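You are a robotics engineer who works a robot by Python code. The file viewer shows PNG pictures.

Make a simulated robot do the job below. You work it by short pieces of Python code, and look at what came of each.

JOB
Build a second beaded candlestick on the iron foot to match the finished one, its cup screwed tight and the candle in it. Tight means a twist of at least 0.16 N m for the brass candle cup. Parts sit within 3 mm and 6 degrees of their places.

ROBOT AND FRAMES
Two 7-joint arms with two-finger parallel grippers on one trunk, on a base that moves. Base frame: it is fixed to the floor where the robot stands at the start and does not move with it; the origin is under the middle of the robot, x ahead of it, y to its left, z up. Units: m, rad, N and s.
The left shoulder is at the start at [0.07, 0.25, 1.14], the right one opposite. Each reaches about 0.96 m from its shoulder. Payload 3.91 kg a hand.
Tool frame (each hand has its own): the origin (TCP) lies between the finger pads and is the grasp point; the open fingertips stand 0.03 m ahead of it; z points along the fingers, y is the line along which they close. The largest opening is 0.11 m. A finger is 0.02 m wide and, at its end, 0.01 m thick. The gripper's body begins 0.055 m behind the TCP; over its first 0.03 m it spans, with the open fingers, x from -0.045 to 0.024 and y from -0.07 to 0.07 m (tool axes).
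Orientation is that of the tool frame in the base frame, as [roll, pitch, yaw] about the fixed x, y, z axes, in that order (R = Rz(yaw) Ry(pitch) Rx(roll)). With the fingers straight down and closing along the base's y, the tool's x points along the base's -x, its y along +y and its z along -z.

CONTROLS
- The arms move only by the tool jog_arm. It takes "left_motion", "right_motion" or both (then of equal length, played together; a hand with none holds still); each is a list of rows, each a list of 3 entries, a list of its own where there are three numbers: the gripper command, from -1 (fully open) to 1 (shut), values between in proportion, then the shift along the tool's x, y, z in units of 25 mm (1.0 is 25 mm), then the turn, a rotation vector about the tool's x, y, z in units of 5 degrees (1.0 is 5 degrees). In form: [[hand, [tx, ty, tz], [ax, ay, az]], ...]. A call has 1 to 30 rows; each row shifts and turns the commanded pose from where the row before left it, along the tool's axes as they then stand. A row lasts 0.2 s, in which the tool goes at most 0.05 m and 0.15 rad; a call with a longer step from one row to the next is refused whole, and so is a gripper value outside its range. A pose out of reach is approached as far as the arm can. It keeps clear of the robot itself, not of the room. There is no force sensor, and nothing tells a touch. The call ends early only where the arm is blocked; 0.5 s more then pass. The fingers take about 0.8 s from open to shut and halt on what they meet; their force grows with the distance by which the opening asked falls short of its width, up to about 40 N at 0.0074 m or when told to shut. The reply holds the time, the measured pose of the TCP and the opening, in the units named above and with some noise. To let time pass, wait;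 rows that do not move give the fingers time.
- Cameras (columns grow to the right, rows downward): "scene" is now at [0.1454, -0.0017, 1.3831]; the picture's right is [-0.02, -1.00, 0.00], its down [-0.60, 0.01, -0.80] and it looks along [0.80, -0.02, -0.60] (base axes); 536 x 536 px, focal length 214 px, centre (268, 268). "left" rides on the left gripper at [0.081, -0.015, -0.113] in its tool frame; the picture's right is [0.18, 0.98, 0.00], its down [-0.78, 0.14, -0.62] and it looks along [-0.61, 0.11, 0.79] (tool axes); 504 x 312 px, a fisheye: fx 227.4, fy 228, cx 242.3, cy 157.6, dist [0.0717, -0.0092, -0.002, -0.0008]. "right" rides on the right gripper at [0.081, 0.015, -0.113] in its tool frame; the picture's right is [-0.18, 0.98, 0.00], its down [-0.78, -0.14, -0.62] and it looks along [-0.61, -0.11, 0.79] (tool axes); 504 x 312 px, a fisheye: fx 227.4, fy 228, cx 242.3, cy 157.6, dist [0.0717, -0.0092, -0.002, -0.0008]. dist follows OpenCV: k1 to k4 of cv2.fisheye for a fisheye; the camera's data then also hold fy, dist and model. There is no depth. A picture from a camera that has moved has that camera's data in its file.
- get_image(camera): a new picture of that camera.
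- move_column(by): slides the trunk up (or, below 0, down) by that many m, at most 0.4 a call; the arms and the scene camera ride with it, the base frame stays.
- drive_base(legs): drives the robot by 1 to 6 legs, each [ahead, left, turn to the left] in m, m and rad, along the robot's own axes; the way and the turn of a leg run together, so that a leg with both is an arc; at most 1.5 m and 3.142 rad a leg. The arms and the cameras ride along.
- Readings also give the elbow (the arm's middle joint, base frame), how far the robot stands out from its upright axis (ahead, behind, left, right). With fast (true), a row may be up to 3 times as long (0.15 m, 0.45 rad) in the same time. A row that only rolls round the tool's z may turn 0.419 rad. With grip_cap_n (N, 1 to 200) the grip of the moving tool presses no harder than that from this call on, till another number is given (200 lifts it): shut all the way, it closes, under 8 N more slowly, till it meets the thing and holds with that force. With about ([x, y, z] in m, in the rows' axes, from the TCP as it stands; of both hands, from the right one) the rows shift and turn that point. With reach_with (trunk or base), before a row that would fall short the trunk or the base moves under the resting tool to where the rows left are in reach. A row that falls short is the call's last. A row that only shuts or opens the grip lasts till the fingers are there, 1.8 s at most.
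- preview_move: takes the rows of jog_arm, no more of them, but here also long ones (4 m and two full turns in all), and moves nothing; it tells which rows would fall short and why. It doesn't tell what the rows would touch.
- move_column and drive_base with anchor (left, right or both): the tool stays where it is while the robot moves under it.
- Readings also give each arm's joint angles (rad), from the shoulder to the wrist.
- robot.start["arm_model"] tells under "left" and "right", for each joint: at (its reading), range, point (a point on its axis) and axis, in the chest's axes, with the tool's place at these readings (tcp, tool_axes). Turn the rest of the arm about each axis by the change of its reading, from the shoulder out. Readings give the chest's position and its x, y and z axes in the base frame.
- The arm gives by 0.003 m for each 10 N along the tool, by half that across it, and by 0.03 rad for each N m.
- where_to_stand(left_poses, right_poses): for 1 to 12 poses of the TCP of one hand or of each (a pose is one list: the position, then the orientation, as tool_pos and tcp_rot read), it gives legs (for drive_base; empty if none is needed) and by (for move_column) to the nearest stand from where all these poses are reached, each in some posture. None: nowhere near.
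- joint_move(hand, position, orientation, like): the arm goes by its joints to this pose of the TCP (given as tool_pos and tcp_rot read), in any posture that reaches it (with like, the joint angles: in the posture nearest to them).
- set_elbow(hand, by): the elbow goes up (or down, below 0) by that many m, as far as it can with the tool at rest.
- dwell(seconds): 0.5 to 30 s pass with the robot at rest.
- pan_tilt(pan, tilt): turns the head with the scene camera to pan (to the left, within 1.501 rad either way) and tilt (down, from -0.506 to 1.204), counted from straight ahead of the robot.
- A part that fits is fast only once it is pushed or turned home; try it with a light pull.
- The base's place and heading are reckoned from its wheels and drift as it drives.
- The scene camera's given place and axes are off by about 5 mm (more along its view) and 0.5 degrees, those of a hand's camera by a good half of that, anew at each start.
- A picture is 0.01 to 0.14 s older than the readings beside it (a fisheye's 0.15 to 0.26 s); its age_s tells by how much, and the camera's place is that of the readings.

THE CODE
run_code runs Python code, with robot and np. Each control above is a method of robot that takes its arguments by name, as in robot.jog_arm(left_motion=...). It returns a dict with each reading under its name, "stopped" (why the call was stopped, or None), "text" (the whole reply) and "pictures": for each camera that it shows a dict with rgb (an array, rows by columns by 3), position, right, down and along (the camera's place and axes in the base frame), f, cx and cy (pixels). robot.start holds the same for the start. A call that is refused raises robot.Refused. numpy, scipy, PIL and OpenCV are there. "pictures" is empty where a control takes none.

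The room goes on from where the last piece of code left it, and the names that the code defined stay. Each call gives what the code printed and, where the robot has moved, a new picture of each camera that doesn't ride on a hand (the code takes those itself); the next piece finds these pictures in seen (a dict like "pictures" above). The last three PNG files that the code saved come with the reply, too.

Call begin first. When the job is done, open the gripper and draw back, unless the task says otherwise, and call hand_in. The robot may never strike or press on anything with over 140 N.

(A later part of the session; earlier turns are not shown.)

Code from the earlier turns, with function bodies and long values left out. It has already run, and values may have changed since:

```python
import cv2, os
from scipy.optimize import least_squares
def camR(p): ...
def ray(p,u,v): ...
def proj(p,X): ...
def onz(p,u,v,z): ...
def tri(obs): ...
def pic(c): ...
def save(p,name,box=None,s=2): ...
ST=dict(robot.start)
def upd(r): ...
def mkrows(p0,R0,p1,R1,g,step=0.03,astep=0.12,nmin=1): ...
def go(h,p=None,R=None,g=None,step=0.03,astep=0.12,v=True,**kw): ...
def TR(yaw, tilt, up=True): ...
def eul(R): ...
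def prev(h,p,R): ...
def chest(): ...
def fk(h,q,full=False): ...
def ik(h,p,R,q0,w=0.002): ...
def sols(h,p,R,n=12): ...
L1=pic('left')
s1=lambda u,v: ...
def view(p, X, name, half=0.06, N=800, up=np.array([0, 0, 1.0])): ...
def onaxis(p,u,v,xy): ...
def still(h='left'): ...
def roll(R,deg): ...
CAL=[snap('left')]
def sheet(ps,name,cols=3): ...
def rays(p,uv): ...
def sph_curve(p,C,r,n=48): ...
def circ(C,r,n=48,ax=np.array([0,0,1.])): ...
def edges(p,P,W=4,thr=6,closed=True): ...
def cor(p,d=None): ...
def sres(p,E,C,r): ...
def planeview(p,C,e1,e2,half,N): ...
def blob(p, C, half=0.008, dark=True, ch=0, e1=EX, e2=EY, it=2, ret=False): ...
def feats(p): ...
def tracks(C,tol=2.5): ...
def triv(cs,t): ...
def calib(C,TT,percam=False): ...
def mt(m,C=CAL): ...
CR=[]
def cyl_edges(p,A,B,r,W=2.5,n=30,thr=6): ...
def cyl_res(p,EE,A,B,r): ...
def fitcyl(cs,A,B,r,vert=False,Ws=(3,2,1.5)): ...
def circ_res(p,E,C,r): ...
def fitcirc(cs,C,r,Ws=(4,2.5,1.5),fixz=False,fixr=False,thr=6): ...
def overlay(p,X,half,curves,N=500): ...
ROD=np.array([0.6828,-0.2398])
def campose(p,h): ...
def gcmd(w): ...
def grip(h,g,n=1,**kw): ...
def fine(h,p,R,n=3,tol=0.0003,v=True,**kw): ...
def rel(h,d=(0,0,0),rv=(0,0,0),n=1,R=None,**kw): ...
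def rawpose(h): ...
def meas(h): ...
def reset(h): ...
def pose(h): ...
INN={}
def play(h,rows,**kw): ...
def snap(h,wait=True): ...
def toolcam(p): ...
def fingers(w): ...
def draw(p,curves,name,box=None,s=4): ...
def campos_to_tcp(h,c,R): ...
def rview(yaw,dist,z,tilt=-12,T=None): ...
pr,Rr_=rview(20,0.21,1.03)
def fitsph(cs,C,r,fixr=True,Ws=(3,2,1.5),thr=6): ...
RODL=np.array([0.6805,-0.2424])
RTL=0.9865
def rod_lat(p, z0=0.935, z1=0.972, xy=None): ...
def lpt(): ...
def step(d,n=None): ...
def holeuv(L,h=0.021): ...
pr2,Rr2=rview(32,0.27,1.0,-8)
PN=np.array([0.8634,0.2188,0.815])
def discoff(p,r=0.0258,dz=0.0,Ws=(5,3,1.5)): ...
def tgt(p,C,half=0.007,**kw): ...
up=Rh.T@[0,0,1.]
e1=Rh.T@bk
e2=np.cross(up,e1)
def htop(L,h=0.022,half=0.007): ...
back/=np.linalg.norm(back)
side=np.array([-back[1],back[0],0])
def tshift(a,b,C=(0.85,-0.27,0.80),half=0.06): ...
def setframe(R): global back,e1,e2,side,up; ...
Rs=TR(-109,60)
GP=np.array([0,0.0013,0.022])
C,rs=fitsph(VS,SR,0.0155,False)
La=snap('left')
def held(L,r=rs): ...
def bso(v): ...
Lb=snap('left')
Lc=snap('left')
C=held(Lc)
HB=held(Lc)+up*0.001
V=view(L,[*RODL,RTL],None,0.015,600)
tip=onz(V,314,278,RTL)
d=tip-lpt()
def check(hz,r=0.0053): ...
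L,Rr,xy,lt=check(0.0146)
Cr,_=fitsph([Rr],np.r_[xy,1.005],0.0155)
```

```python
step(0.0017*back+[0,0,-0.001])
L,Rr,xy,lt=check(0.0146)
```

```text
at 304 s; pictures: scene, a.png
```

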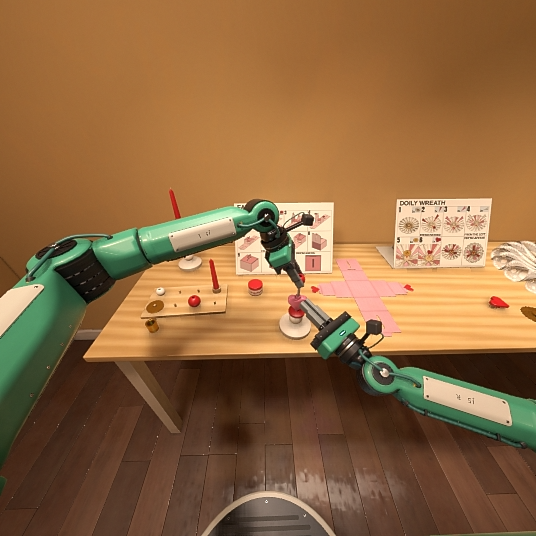

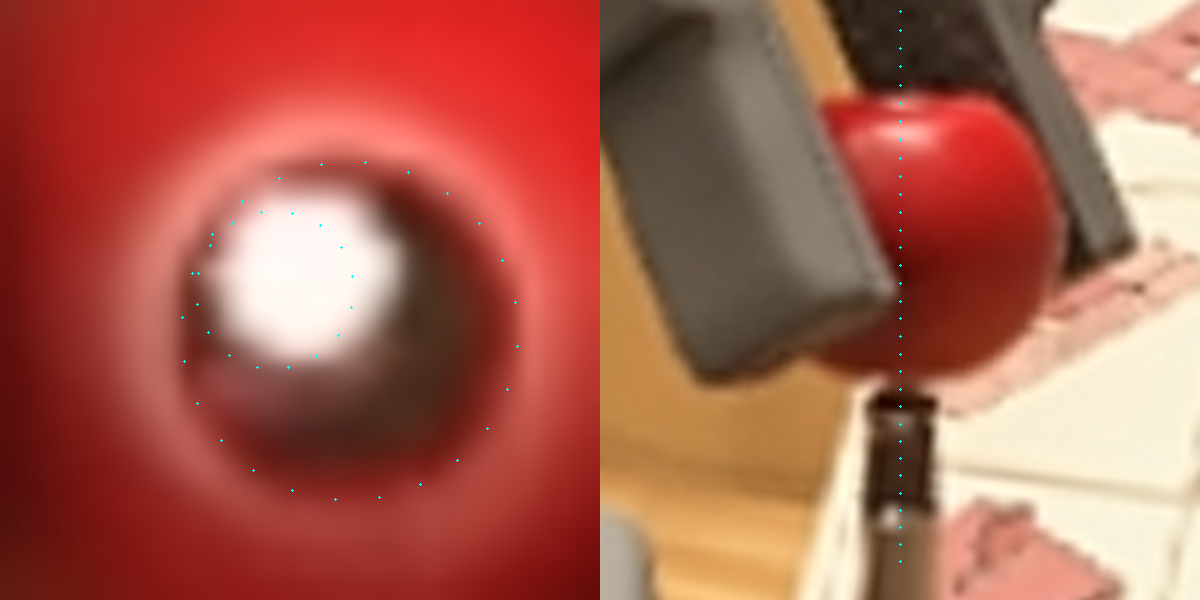

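```python
step(-0.0005*back+0.0008*side)
L,Rr,xy,lt=check(0.0146)
```

```text
at 306 s; pictures: scene, a.png
```

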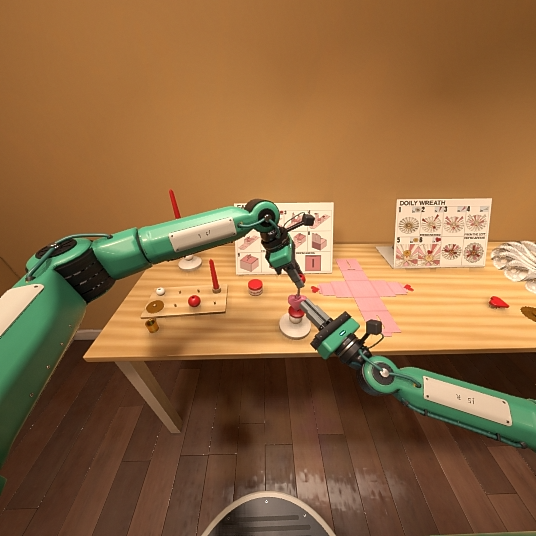

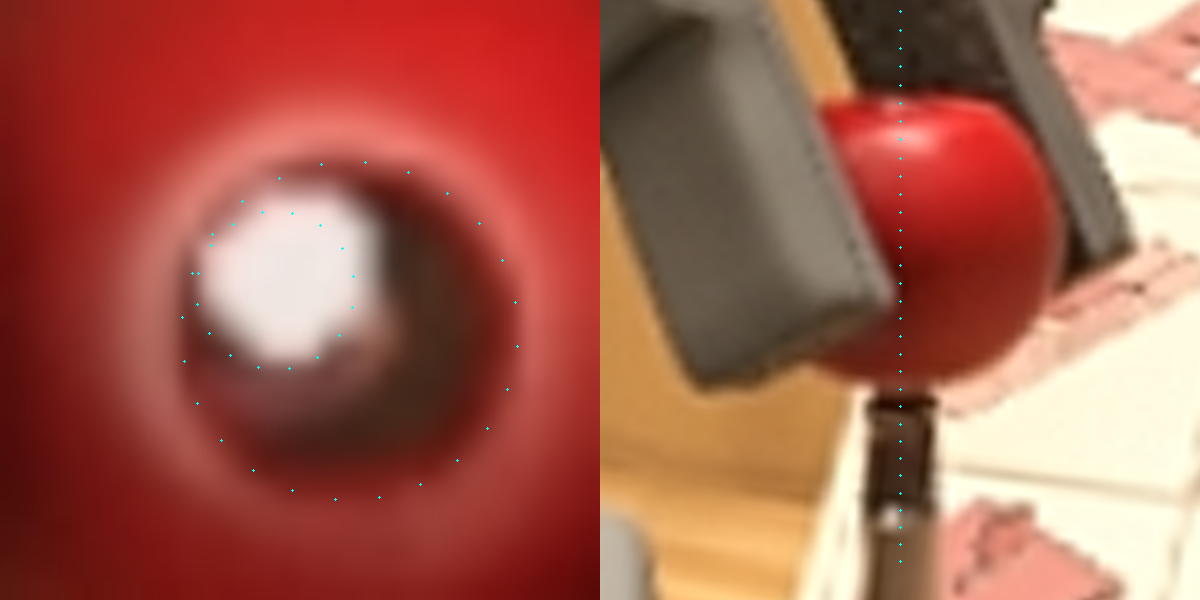

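```python
step(-0.0005*back+0.0004*side)
ims=[]
for dz in (0.006,0.012,0.014):
    step([0,0,-dz]); L=snap('left');Rr=snap('right',False)
    h=bso(held(L)-HB)
    print(lpt(),h,INN['left'],ST['left_opening'])
    ims+= [view(Rr,[*xy,0.98],None,0.05,450),draw(L,[],None,(210,100,270,160),8)]
    ims[-1]={'rgb':cv2.resize(ims[-1]['rgb'],(450,450))}
    if abs(h[0])>1.2 or INN['left'][0][2]>2.2: break
sheet(ims[::2]+ims[1::2],'a',len(ims)//2)
```

```text
[ 0.6794 -0.2413  0.9963] [ 0.07  0.   -0.89] (array([ 0.1, -0.5,  0.5]), array([ 0.23,  0.39, -0.06])) 0.0298
[ 0.6794 -0.2414  0.9843] [ 0.04  0.08 -1.31] (array([-0.4, -0.5,  0.2]), array([-0.03, -0.36,  0.08])) 0.0298
[ 0.6795 -0.2411  0.9704] [ 0.05  0.1  -1.45] (array([1. , 1.5, 0.7]), array([-0.1 ,  0.06, -0.02])) 0.0298
at 311 s; pictures: scene, a.png
```

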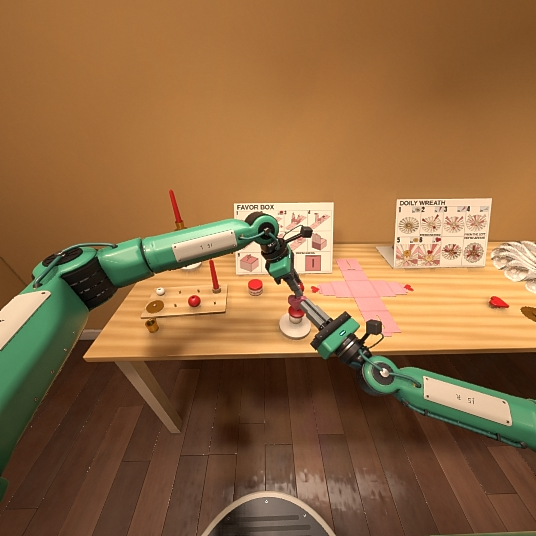

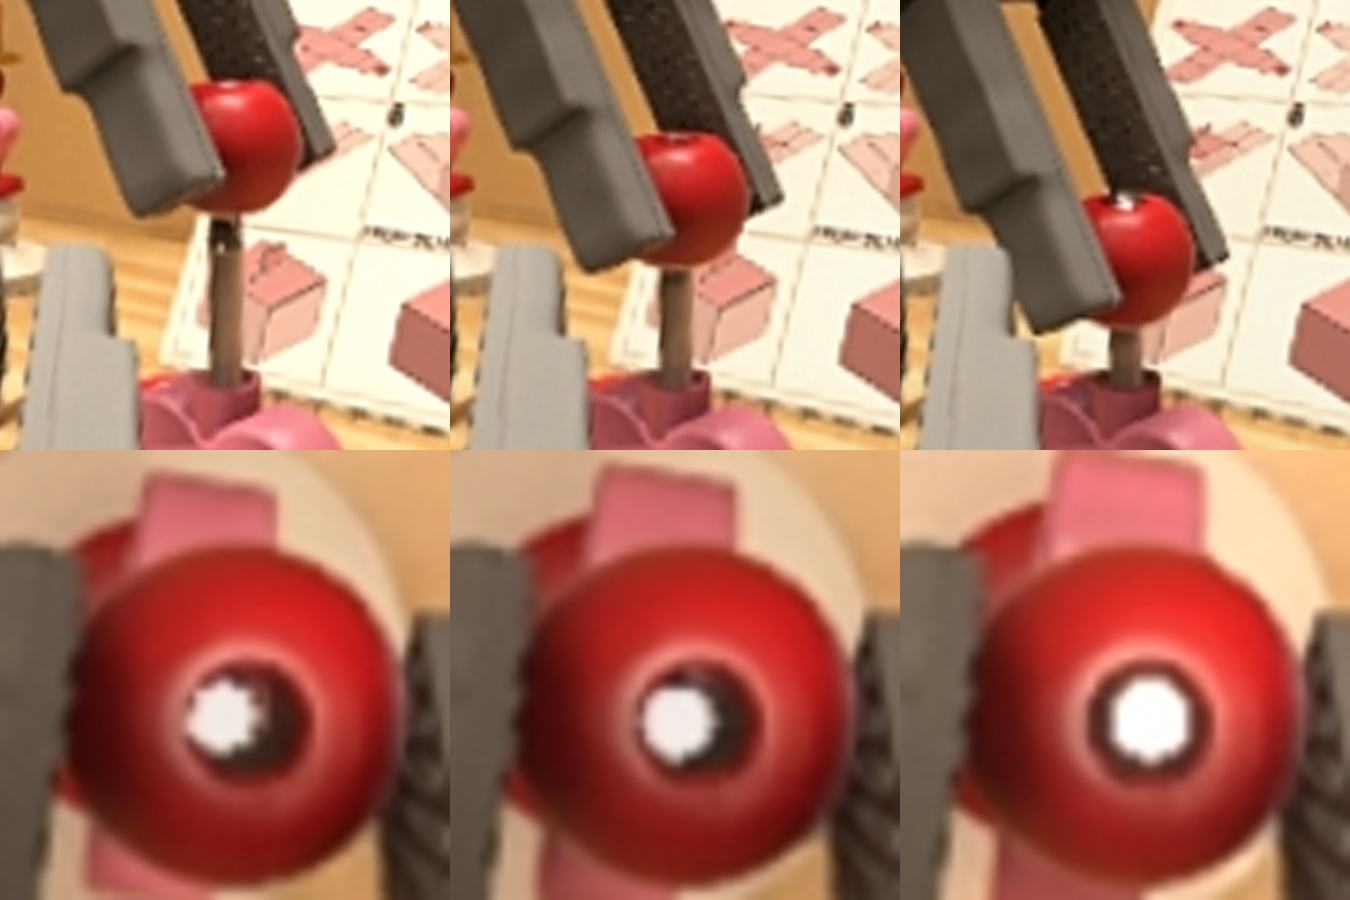

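```python
go('right',pr2,Rr2)
step([0,0,-0.011],4)
grip('left',gcmd(0.048))
go('left',pose('left')[0]+0.02*back+[0,0,0.06],step=0.015)
Rc=snap('right'); view(Rc,[*ROD,0.915],'a',0.1,700)
go('left',pose('left')[0]+0.04*back+[0,0,0.06])
Rn=TR(-98,70); setframe(Rn); GP=np.array([-0.002,0.0013,0.027]); HB=GP.copy()
print(prev('left',PN+[0,0,0.25]-Rn@GP,Rn))
go('left',[0.80,0.1,1.09],TR(-100,65),g=gcmd(0.074))
print(prev('left',PN-Rn@GP,Rn))
go('left',PN+[0,0,0.15]-Rn@GP,Rn)
VS=[]
for d in [0.06*back+[0,0,0.06],0.04*side+0.02*back+[0,0,0.06],-0.03*side+[0,0,0.05],np.array([0,0,0.03])]:
    go('left',PN+d-Rn@GP,Rn,v=False); VS.append(snap('left'))
print(ST['left_joint angles'])
sheet(VS,'b',2)
cs=[cor(CAL[i]) for i in (0,6,7,8)]+[cor(L1)]
C,r_=fitcirc(VS+cs[1:3],[0.8634,0.2188,0.818],0.029)
sheet([overlay(c,C,0.04,[circ(C,r_)],350) for c in VS+[cs[0],cs[2],cor(CR[1]),Rr]],'c',4)
```

```text
right at [ 0.541  -0.2964  0.9349] err mm [ 0.1  0.1 -1.1] deg [-0.2 -0.1  0.1] open 0.0059
left opening 0.0479
left at [ 0.6911 -0.2126  1.0388] err mm [-0.2  0.  -0.2] deg [-0.  0.  0.] open 0.0479
left at [ 0.7037 -0.1743  1.0998] err mm [-0.4  0.5  1. ] deg [-0.  0.  0.] open 0.0479
every row is in reach
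left at [0.8003 0.0998 1.0897] err mm [ 0.3 -0.2 -0.3] deg [0.1 0.  0.1] open 0.0736
every row is in reach
left at [0.8658 0.2253 0.99  ] err mm [ 0.1 -0.6 -1. ] deg [-0.   0.  -0.1] open 0.0736
[1.353, 0.908, -1.459, 1.234, -1.346, 1.344, -1.243]
C [0.8632 0.2222 0.8186] dia 58.51 med 0.37
at 328 s; pictures: scene, a.png, b.png, c.png
```

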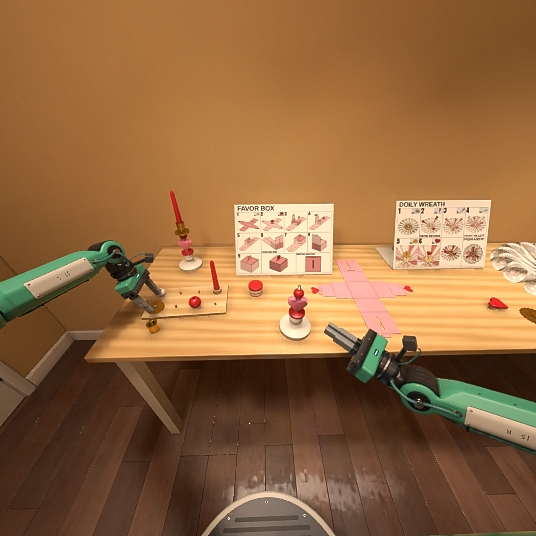

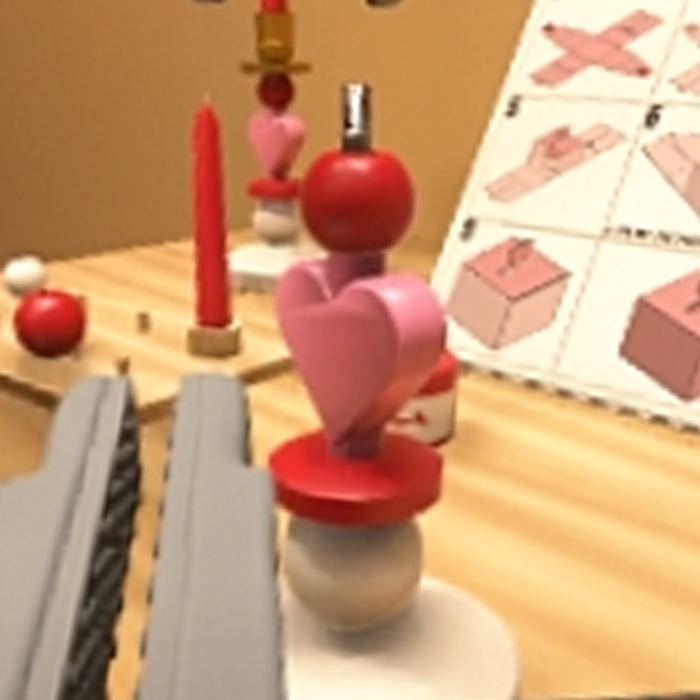

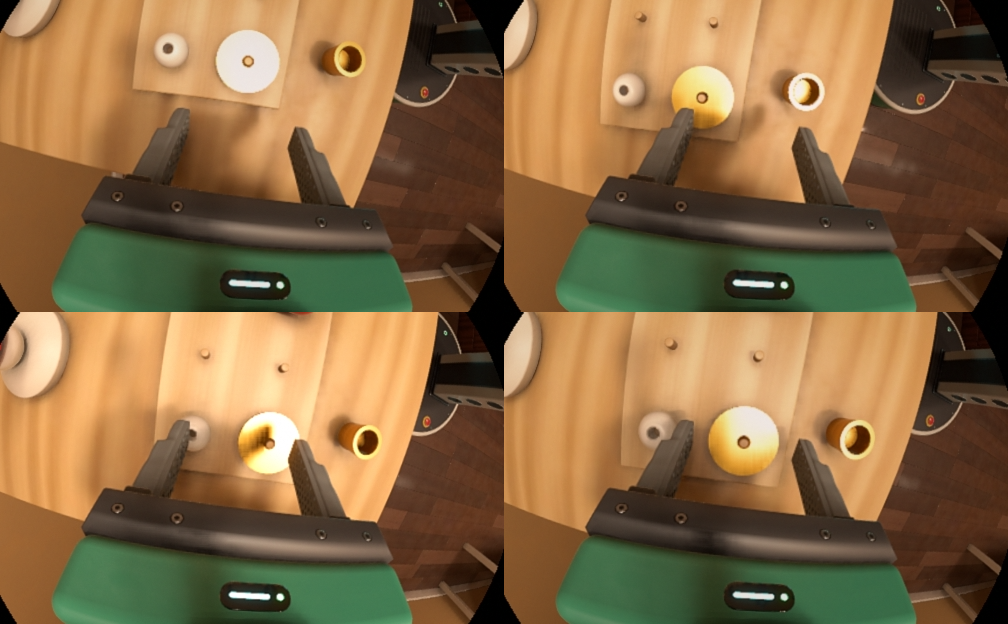

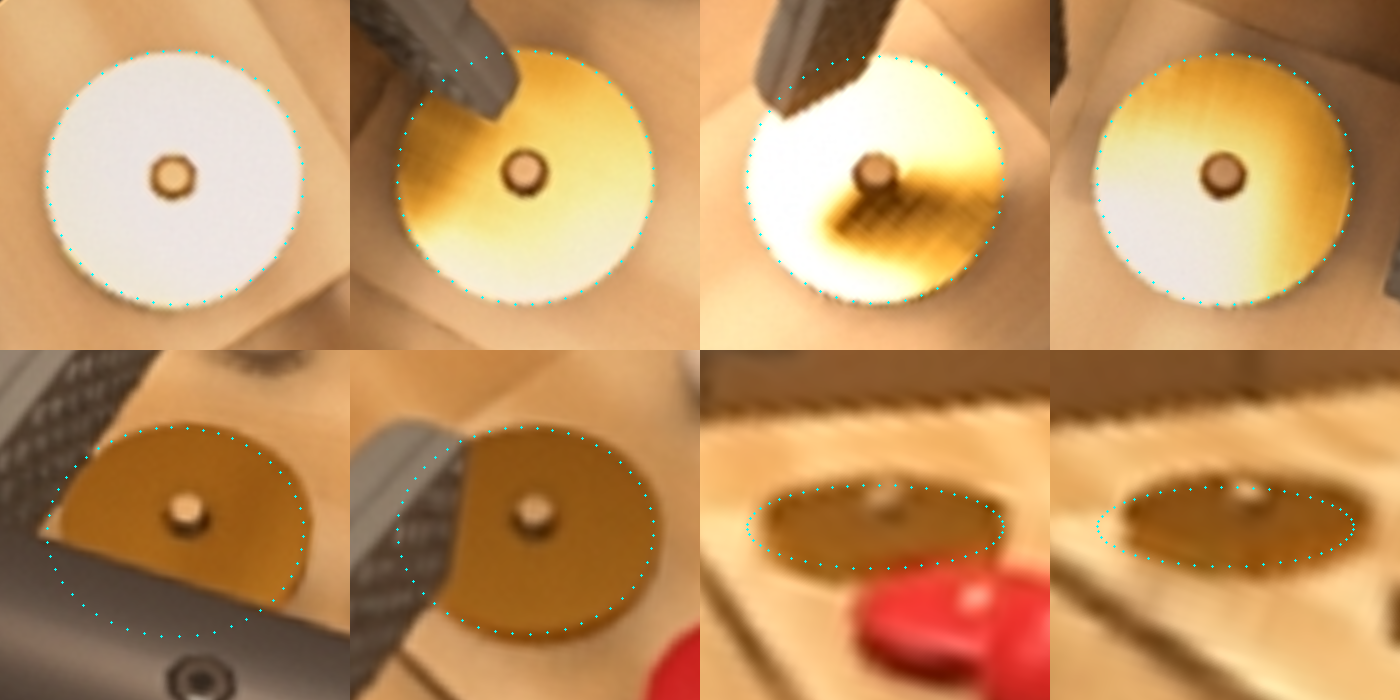

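```python
rp=r_
def panoff(p,dz=0.002,r=None,Ws=(5,3,1.5),fixz=False):
    Pw=p['tp']+p['tR']@GP
    import io,contextlib
    with contextlib.redirect_stdout(io.StringIO()): C,_=fitcirc([p],Pw+[0,0,dz],r or rp,fixr=True,Ws=Ws,fixz=fixz)
    return (C-Pw)
C3,_=fitcirc(VS[-1:],C,rp,fixr=True)
go('left',np.r_[C3[:2],0.823]-Rn@GP,Rn,g=gcmd(0.068),step=0.008)
L=snap('left'); o=panoff(L,-0.004); print(o*1000)
step([o[0],o[1],-0.004],2); L=snap('left'); o=panoff(L,0.0); print(o*1000,lpt())
draw(L,[circ(lpt()+o,rp)],'a',(170,70,320,200),6);
```

```text
C [0.8626 0.2217 0.819 ] dia 58.51 med 0.09
left at [0.865  0.2287 0.849 ] err mm [ 0.  -0.1 -0. ] deg [-0.  0. -0.] open 0.0679
[-0.1776  0.0386 -4.2247]
[ 1.1297  0.466  -0.6661] [0.8623 0.2216 0.8192]
at 331 s; pictures: scene, a.png
```

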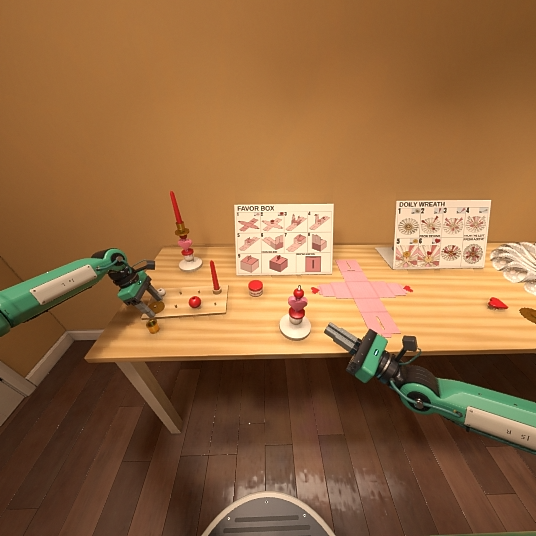

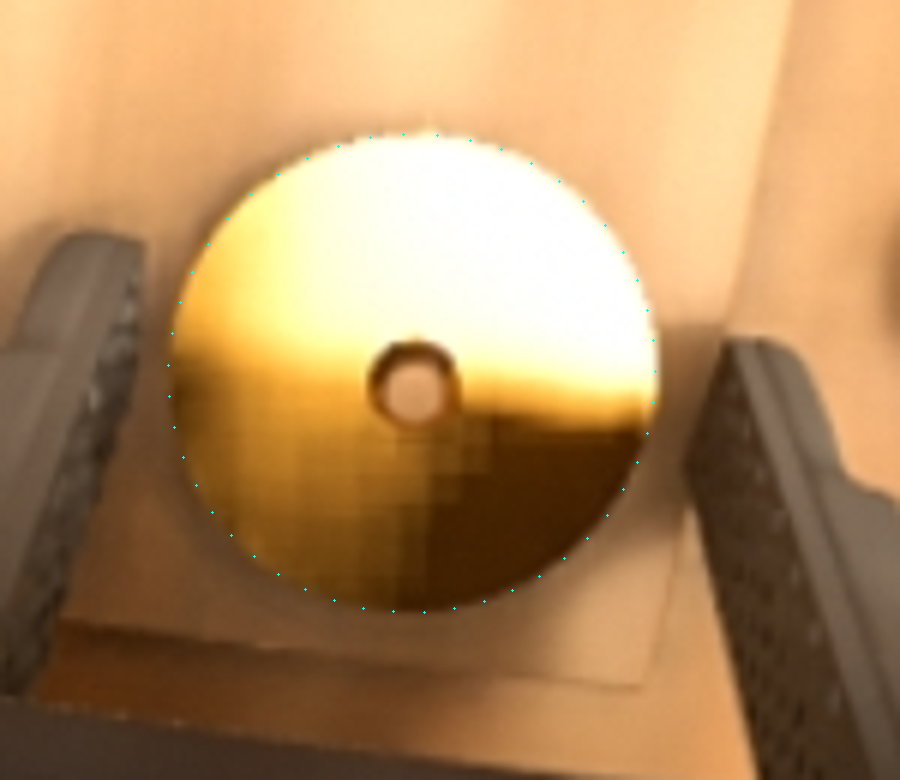

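```python
for k in range(5):
    d=o-[0,0,0.002]
    if np.abs(d[:2]).max()<0.0004 and abs(d[2])<0.0006: break
    step(d*0.8,1); L=snap('left'); o=panoff(L,0.002); print(o*1000,lpt())
La=L
grip('left',1,grip_cap_n=25); Lb=snap('left'); print(panoff(Lb)*1000,ST['left_opening'])
for dz in (0.002,0.003,0.004,0.006,0.01):
    step([0,0,dz]); Lc=snap('left'); o=panoff(Lc); print(o*1000,INN['left'],ST['left_opening'])
    if o[2]<-0.0005: break
sheet([draw(p,[],None,(185,75,295,185),4) for p in (La,Lb,Lc)],'a',3)
```

```text
[-0.2431 -0.1785  1.4439] [0.863  0.2221 0.8172]
left opening 0.0559
[-0.2693 -0.1737  1.2131] 0.0559
[-0.2773 -0.1623  1.4164] (array([-0.1,  0.5, -0.4]), array([ 0.04,  0.04, -0.09])) 0.0559
[-0.2266 -0.1839  1.2006] (array([ 0.5, -0.2, -0.1]), array([-0.04, -0.  , -0.04])) 0.0559
[-0.2686 -0.1692  1.4103] (array([0.7, 0.2, 1.4]), array([ 0.01,  0.01, -0.  ])) 0.0559
[-0.2568 -0.1627  1.3754] (array([ 0.5, -0.1, -0.2]), array([ 0.06,  0.02, -0.02])) 0.0559
[-0.2829 -0.1564  1.2575] (array([ 0. , -1.1, -0.3]), array([ 0.02,  0.05, -0.01])) 0.0559
at 340 s; pictures: scene, a.png
```

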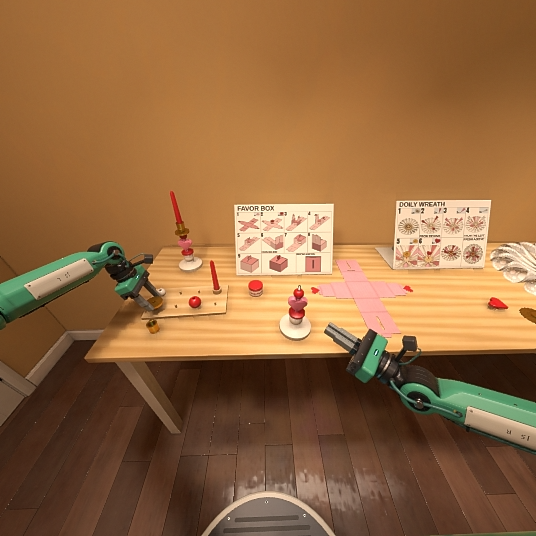

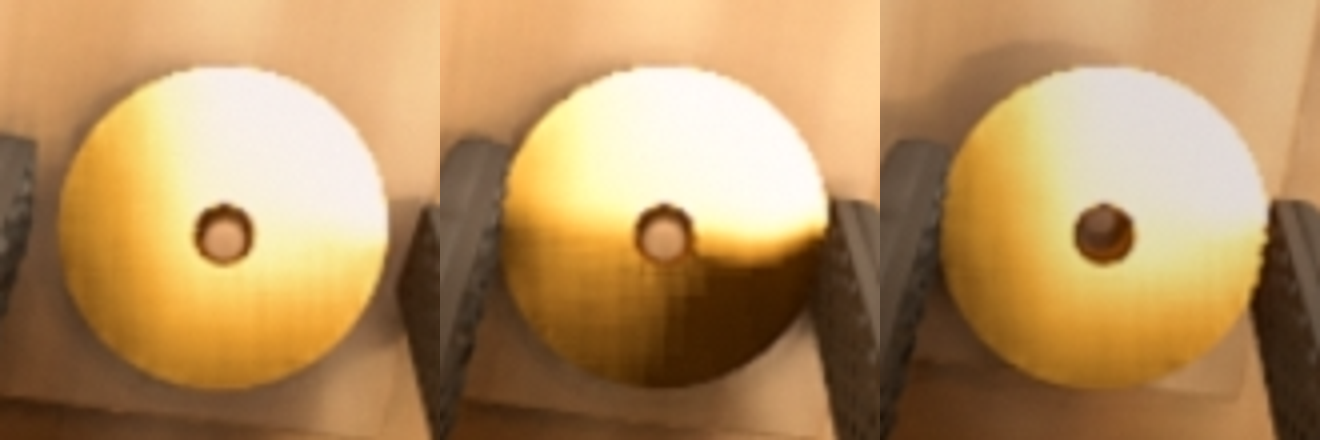

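```python
VCUP=VS
HB=GP+Rn.T@(o-[0,0,0.004])
go('left',pose('left')[0]+[0,0,0.2],step=0.025)
Rn2=TR(-80,70); setframe(Rn2)
print(prev('left',np.r_[RODL,1.06]+0.04*back-Rn2@HB,Rn2))
go('left',np.r_[RODL,1.06]+0.04*back-Rn2@HB,Rn2,step=0.025)
go('right',pr,Rr_)
go('left',np.r_[RODL,0.999]+0.038*back-Rn2@HB,Rn2,step=0.02)
L=snap('left');Rr=snap('right',False); print(bso(Rn2.T@panoff(L)))
V=view(L,[*RODL,RTL],None,0.015,600)
sheet([V,view(Rr,[*ROD+0.025*back[:2],1.0],None,0.055,600)],'a',2); save(L,'b')
```

```text
left at [0.8663 0.2298 1.0685] err mm [0.7 0.6 0.2] deg [ 0.  0. -0.] open 0.0559
every row is in reach
left at [ 0.6742 -0.1952  1.09  ] err mm [0.4 0.1 1.2] deg [-0.1 -0.2 -0. ] open 0.0559
right at [ 0.5923 -0.243   0.975 ] err mm [-0.1  0.4  0.3] deg [ 0.1  0.1 -0. ] open 0.0059
left at [ 0.674  -0.1967  1.0277] err mm [-0.1  0.5 -0.1] deg [ 0.   0.1 -0.1] open 0.0559
[-0.22  0.41  1.24]
at 350 s; pictures: scene, a.png, b.png
```

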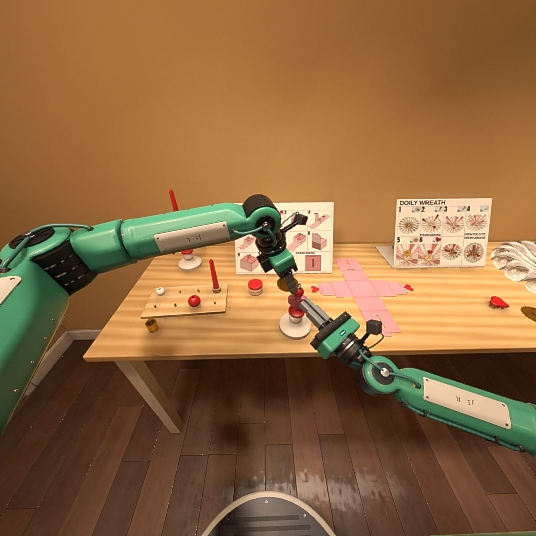

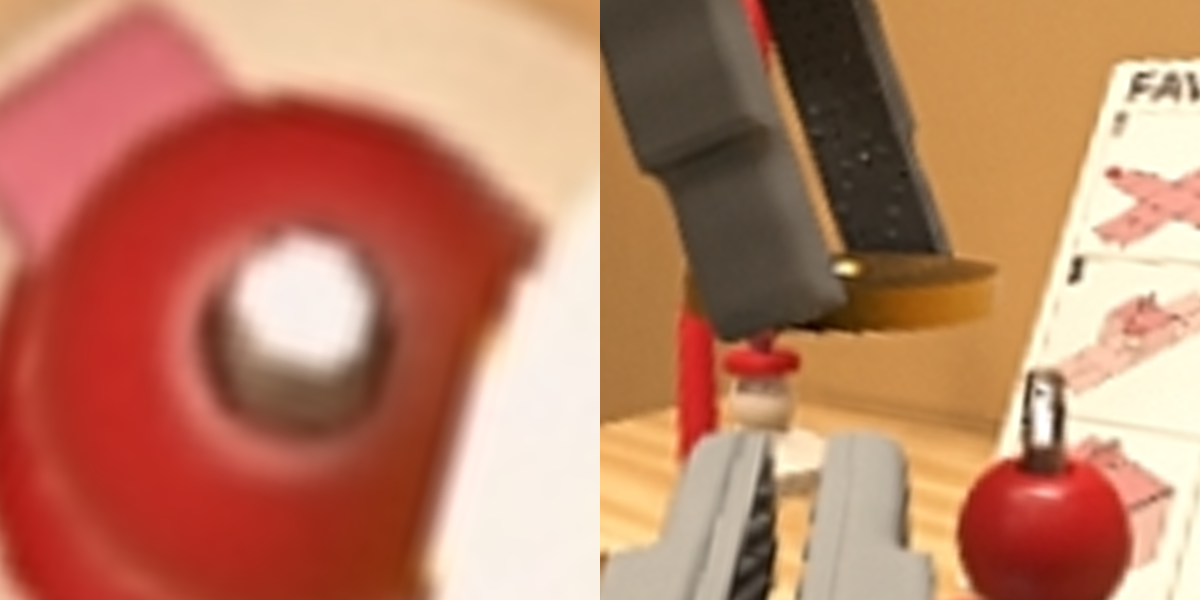

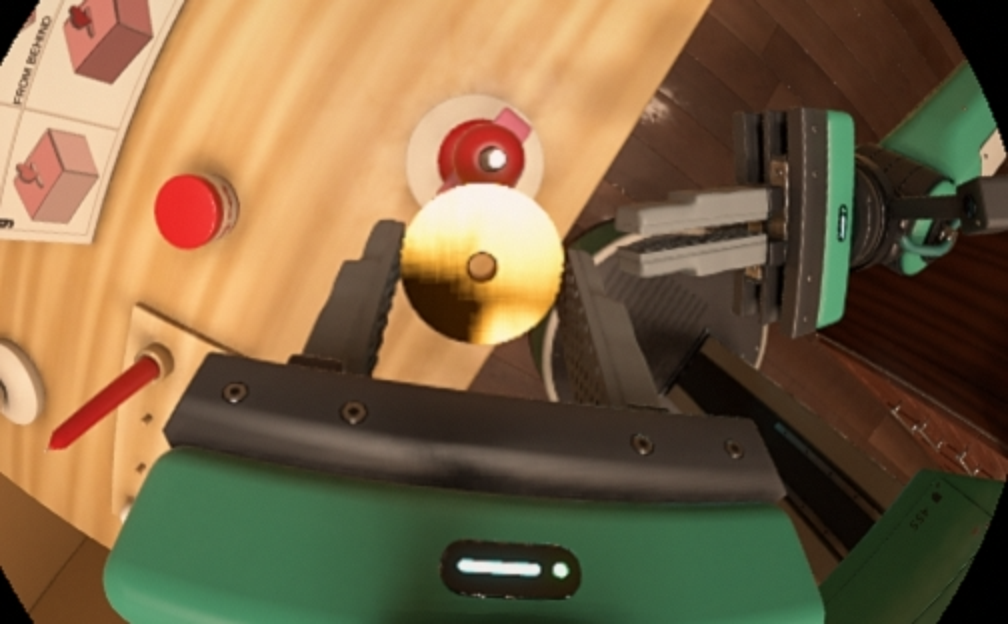

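```python
pr5,Rr5=rview(20,0.228,1.03); go('right',pr5,Rr5)
tip=onz(V,306,298,RTL); print(tip,lpt())
d=tip-lpt(); d[2]=-0.004; step(d,6)
def check(hz,r=0.0053,xy=ROD):
    L=snap('left');Rr=snap('right',False); tl=toolcam(L)
    tz=RTL-lpt()[2]
    u,v=proj(tl,HB).round().astype(int)
    sheet([draw(tl,[circ(HB+up*hz,r,24,up),circ(HB+up*tz,0.003,16,up)],None,(u-15,v-15,u+15,v+15),20),view(Rr,[*xy,0.99],None,0.04,600)],'a',2)
    return L,Rr
L,Rr=check(0.004)
```

```text
right at [ 0.5751 -0.2495  0.9749] err mm [-0.3  0.1  0.2] deg [ 0.  -0.1 -0. ] open 0.0059
[ 0.6802 -0.2422  0.9865] [ 0.6737 -0.2044  0.9989]
at 352 s; pictures: scene, a.png
```

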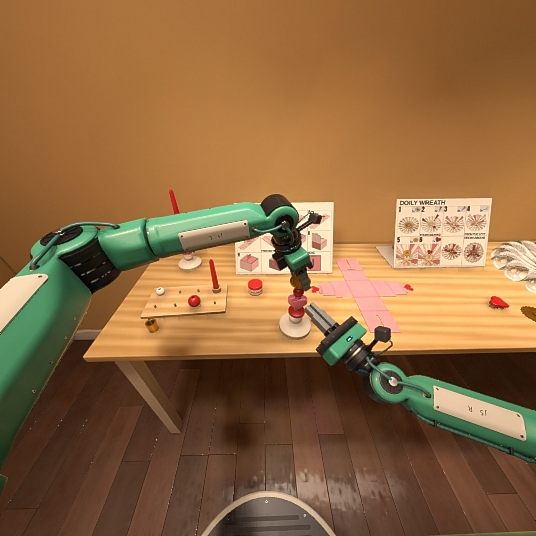

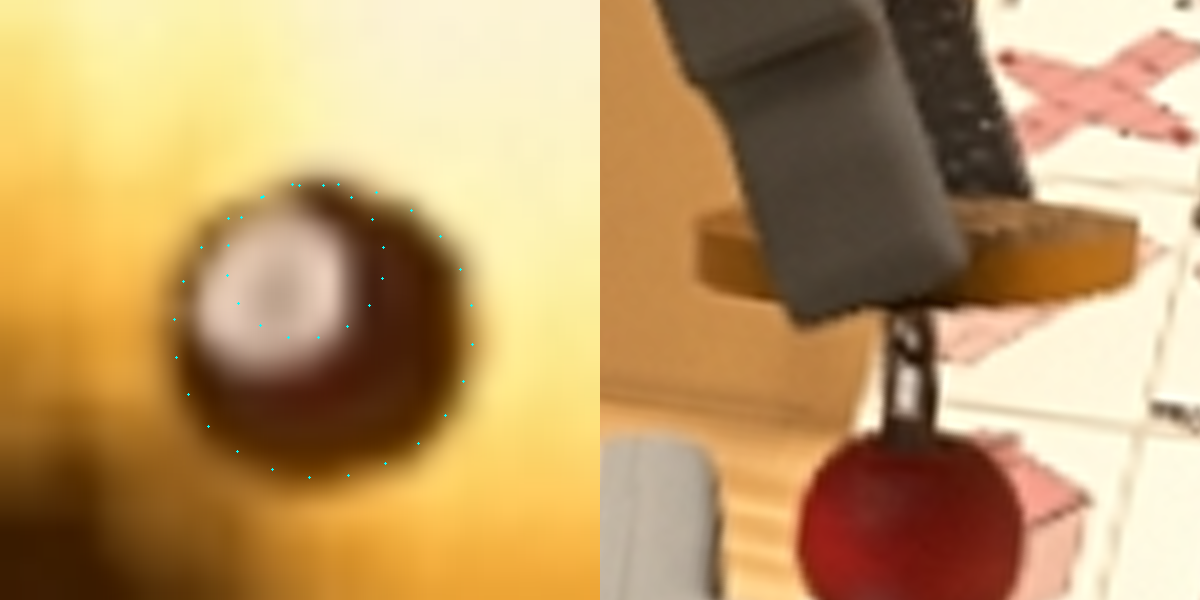

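```python
step(0.0009*back-0.0011*side,1)
L,Rr=check(0.004)
```

```text
at 353 s; pictures: scene, a.png
```

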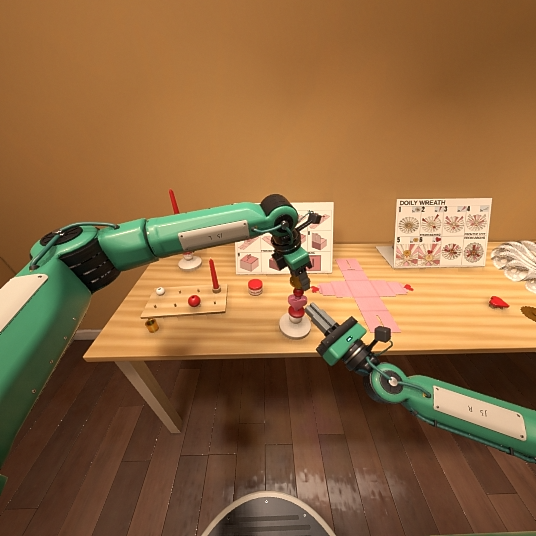

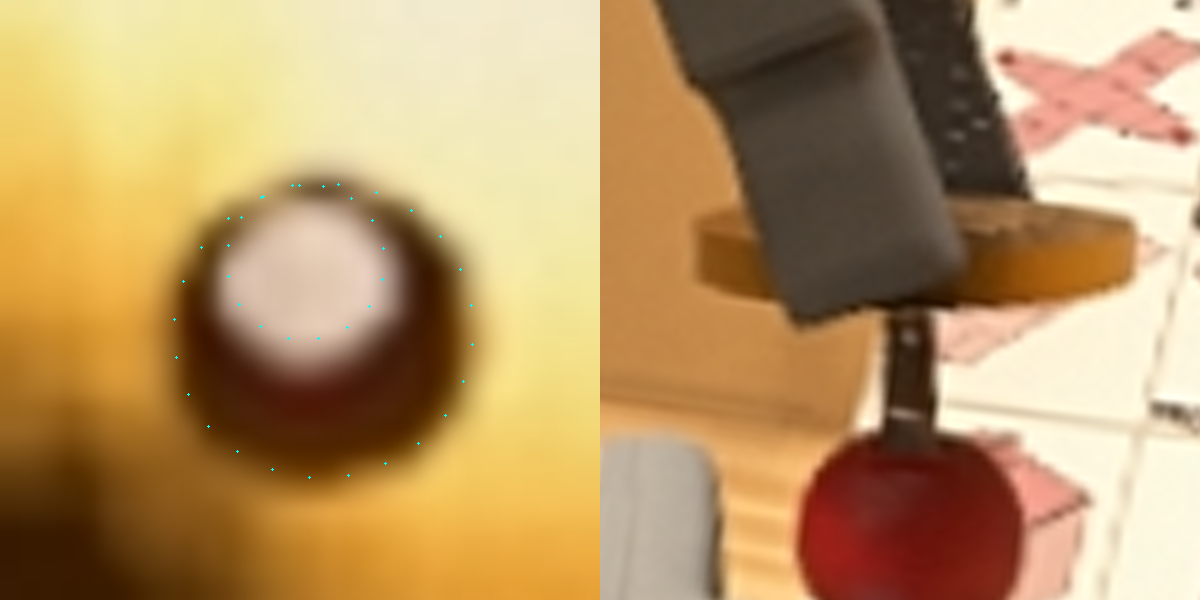

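```python
step(0.0006*back,1)
step([0,0,-0.009],4); print(INN['left'])
L,Rr=check(0.004); print(bso(Rn2.T@panoff(L)),lpt())
```

```text
(array([-0.3, -0.9,  0.4]), array([ 0.01,  0.11, -0.02]))
[-0.16  0.44  1.07] [ 0.6804 -0.2407  0.9862]
at 356 s; pictures: scene, a.png
```

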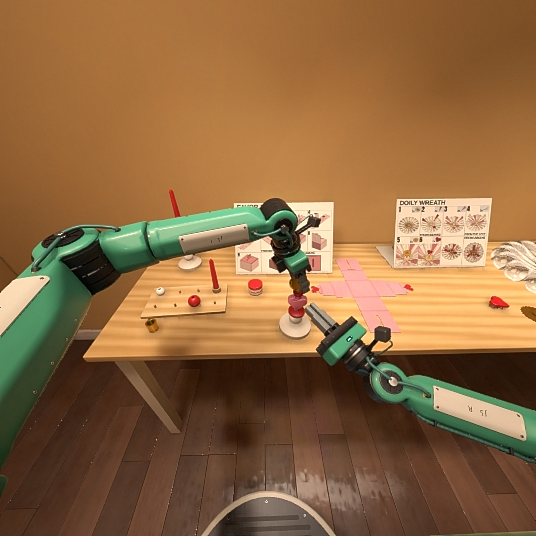

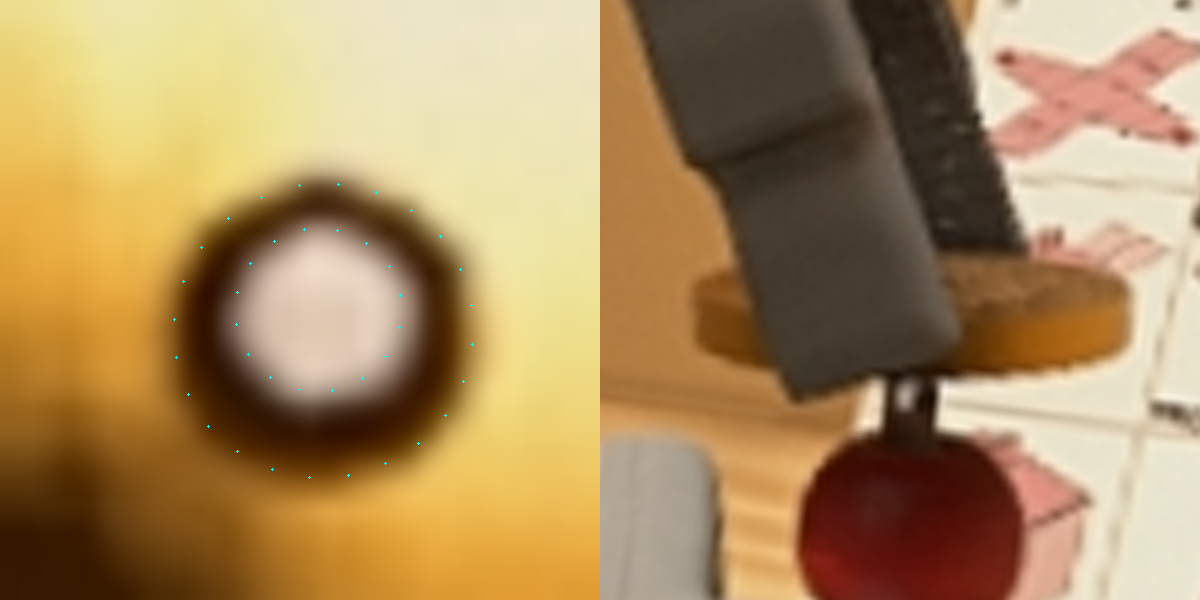

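```python
step([0,0,-0.0118],4); Ra=snap('right'); print(INN['left'],lpt())
grip('left',gcmd(0.070))
go('left',pose('left')[0]+0.01*back+[0,0,0.06],step=0.012)
Rb=snap('right'); Lb=snap('left',False)
sheet([view(r_,[*ROD,0.975],None,0.045,500) for r_ in (Ra,Rb)]+[view(Lb,[*RODL,0.98],None,0.045,500)],'a',3)
X,res=tri([(VCUP[0],347,59),(VCUP[1],806-504,92),(VCUP[2],367,441-312),(VCUP[3],857-504,440-312)]);print(X,res)
CC,rc=fitcirc(VCUP,X,0.016)
sheet([overlay(c,CC-[0,0,0.015],0.035,[circ(CC,rc)],400) for c in VCUP+[Rb,cor(CR[5])]],'b',3)
```

```text
(array([ 0.5, -1.2, -1.3]), array([ 0.  ,  0.1 , -0.05])) [ 0.6805 -0.241   0.9741]
left opening 0.0702
left at [ 0.6789 -0.2232  1.0631] err mm [-0.3  0.3  0.1] deg [ 0.  0. -0.] open 0.0702
[0.7707 0.2134 0.8343] [array([2.5, 0.2]), array([-0.5, -0.5]), array([-0.7,  0.6]), array([-1.4, -0.5])]
C [0.7732 0.2135 0.8357] dia 28.97 med 0.49
at 360 s; pictures: scene, a.png, b.png
```

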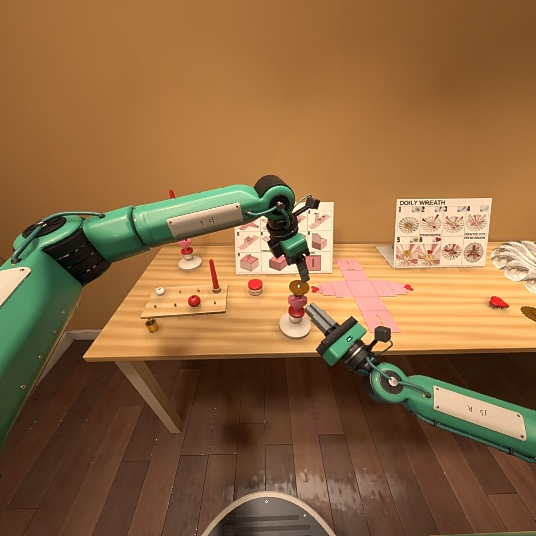

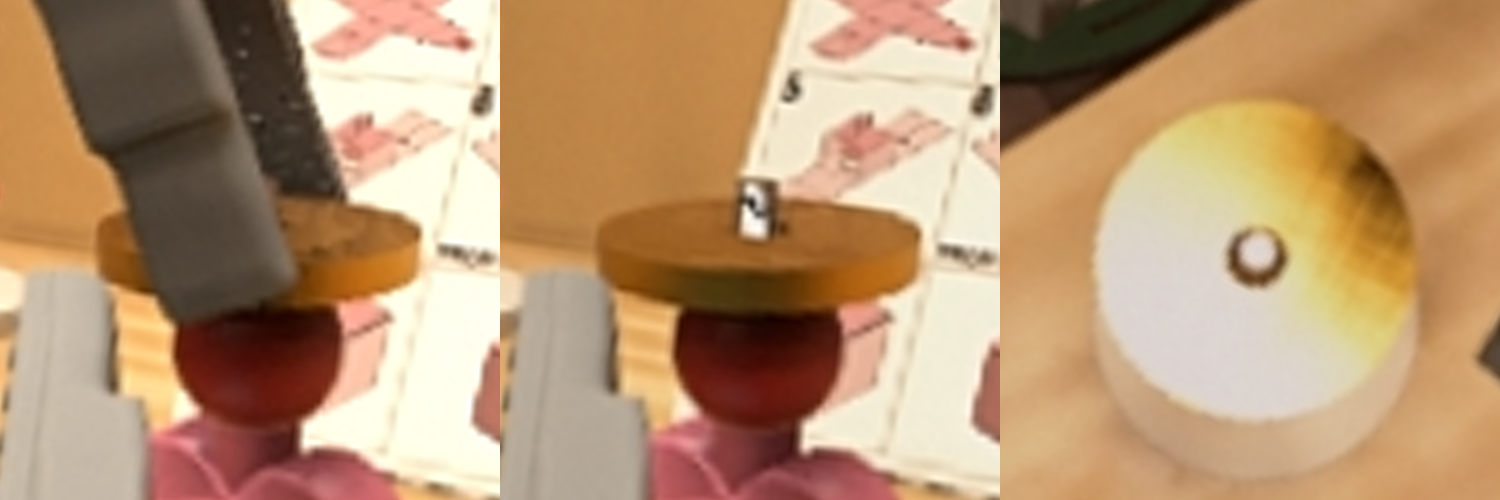

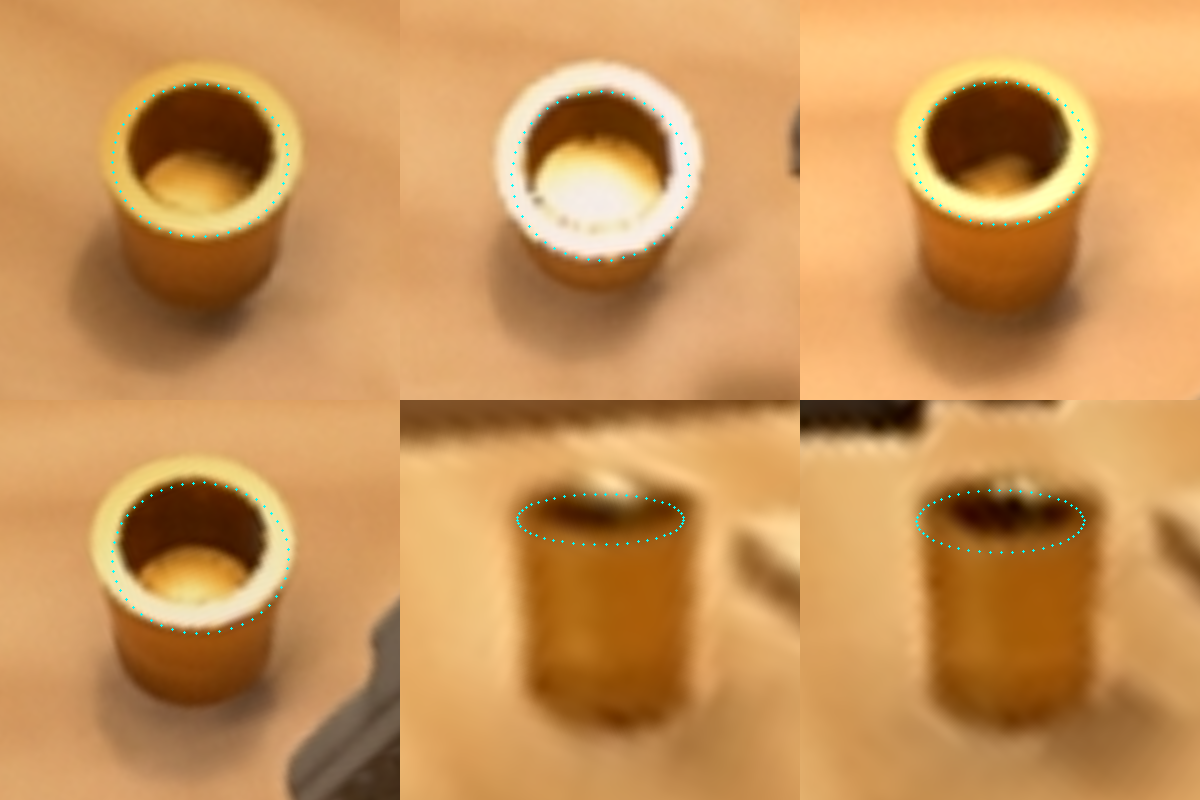

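```python
q=ST['left_joint angles']
for yaw in (-80,0,90,-170):
    qq,e=ik('left',np.array([*RODL,1.03]),TR(yaw,90),q); print(yaw,np.round(qq,2),round(e,4))
Rc_=TR(-80,90); 
def setframe(R):
    global up,e1,e2,back,side
    side=R[:,1]*[1,1,0]; side=side/np.linalg.norm(side); back=np.array([side[1],-side[0],0])
    up=R.T@[0,0,1.]; e1=R.T@back; e2=R.T@side
setframe(Rc_); print(back,side)
GP=np.array([0,0.0013,0.0]); HB=GP.copy()
CC,rc=fitcirc(VCUP,[0.7722,0.2135,0.838],0.0163,Ws=(2.5,1.5,1.5))
print(prev('left',CC+[0,0,0.22]-Rc_@GP,Rc_))
go('left',[0.70,-0.12,1.09],TR(-80,75),g=gcmd(0.05))
go('left',CC+[0,0,0.2]-Rc_@GP,Rc_)
VS=[]
for d in [0.05*back+[0,0,0.07],0.03*back+0.03*side+[0,0,0.06],np.array([0,0,0.05])]:
    go('left',CC+d-Rc_@GP,Rc_,v=False); VS.append(snap('left'))
print(ST['left_joint angles'])
CC,rc=fitcirc(VS,CC,rc,Ws=(3,2,1.5))
sheet([overlay(c,CC-[0,0,0.01],0.03,[circ(CC,rc)],450) for c in VS],'a',3)
```

```text
-80 [ 1.72  0.03 -1.57  1.29 -1.43  1.62  0.06] 0.0
0 [ 1.76  0.03 -1.63  1.29 -1.37  1.57  1.45] 0.0
90 [ 1.91  0.   -1.84  1.29 -1.17  1.42  2.97] 0.0001
-170 [ 1.69  0.03 -1.53  1.29 -1.47  1.65 -1.51] 0.0
[-0.1736  0.9848  0.    ] [-0.9848 -0.1736  0.    ]
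C [0.7707 0.2133 0.8362] dia 33.35 med 0.27
every row is in reach
left at [ 0.7004 -0.12    1.0898] err mm [ 0.4 -0.  -0.2] deg [-0.1 -0.1  0. ] open 0.0504
left at [0.771  0.2161 1.0357] err mm [-0.9  2.6 -0.5] deg [-0.   0.1 -0. ] open 0.0504
[1.485, 1.002, -1.625, 1.688, -1.632, 1.45, -0.508]
C [0.7711 0.2117 0.8422] dia 31.58 med 0.34
at 370 s; pictures: scene, a.png
```

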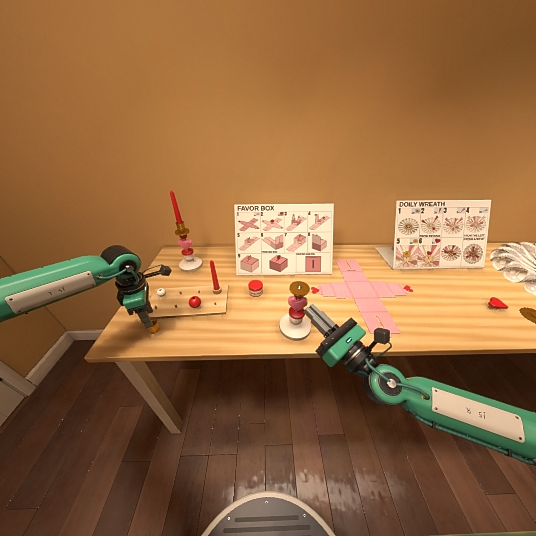

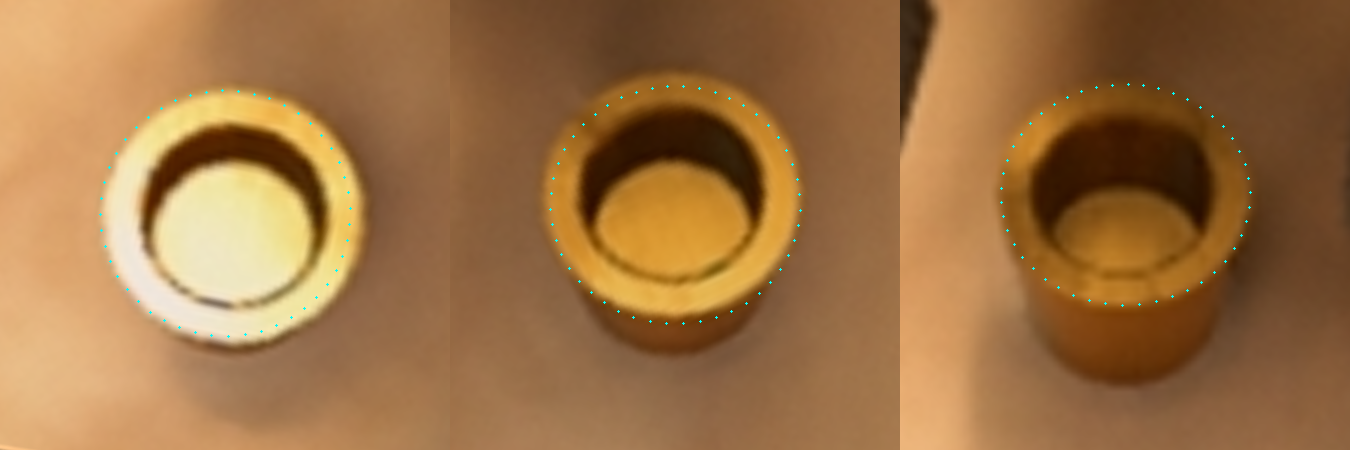

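```python
C1,r1=fitcirc(VS,[0.7712,0.2135,0.838],0.0117,Ws=(2.5,2,1.5))
C2,r2=fitcirc(VS,C1,0.0164,Ws=(2,1.5,1.5))
sheet([overlay(c,C1-[0,0,0.01],0.03,[circ(C1,r1),circ(C2,r2)],450) for c in VS],'a',3)
CC=(C1+C2)/2
go('left',CC+[0,0,0.02]-Rc_@GP,Rc_,step=0.01)
L=snap('left'); 
def cupfit(p,C,rs_=None,Ws=(3,2,1.5),ax=np.array([0,0,1.])):
    C=np.array(C,float); rs_=rs_ or (r1,r2)
    for W in Ws:
        EE=[edges(p,circ(C,r,64),W) for r in rs_]
        s=least_squares(lambda x:np.concatenate([circ_res(p,E,x,r) for E,r in zip(EE,rs_)]),C,loss='cauchy',f_scale=0.25,x_scale=0.001); C=s.x
    return C
c=cupfit(L,CC); print((c-lpt())*1000)
draw(L,[circ(c,r1),circ(c,r2)],'b',(180,90,320,210),6);
```

```text
C [0.7706 0.2126 0.8397] dia 24.13 med 0.34
C [0.7709 0.2119 0.8418] dia 31.8 med 0.3
left at [0.772  0.2123 0.8605] err mm [-0.  -0.2 -0.2] deg [0. 0. 0.] open 0.0504
[  0.723   -0.8079 -19.2649]
at 371 s; pictures: scene, a.png, b.png
```

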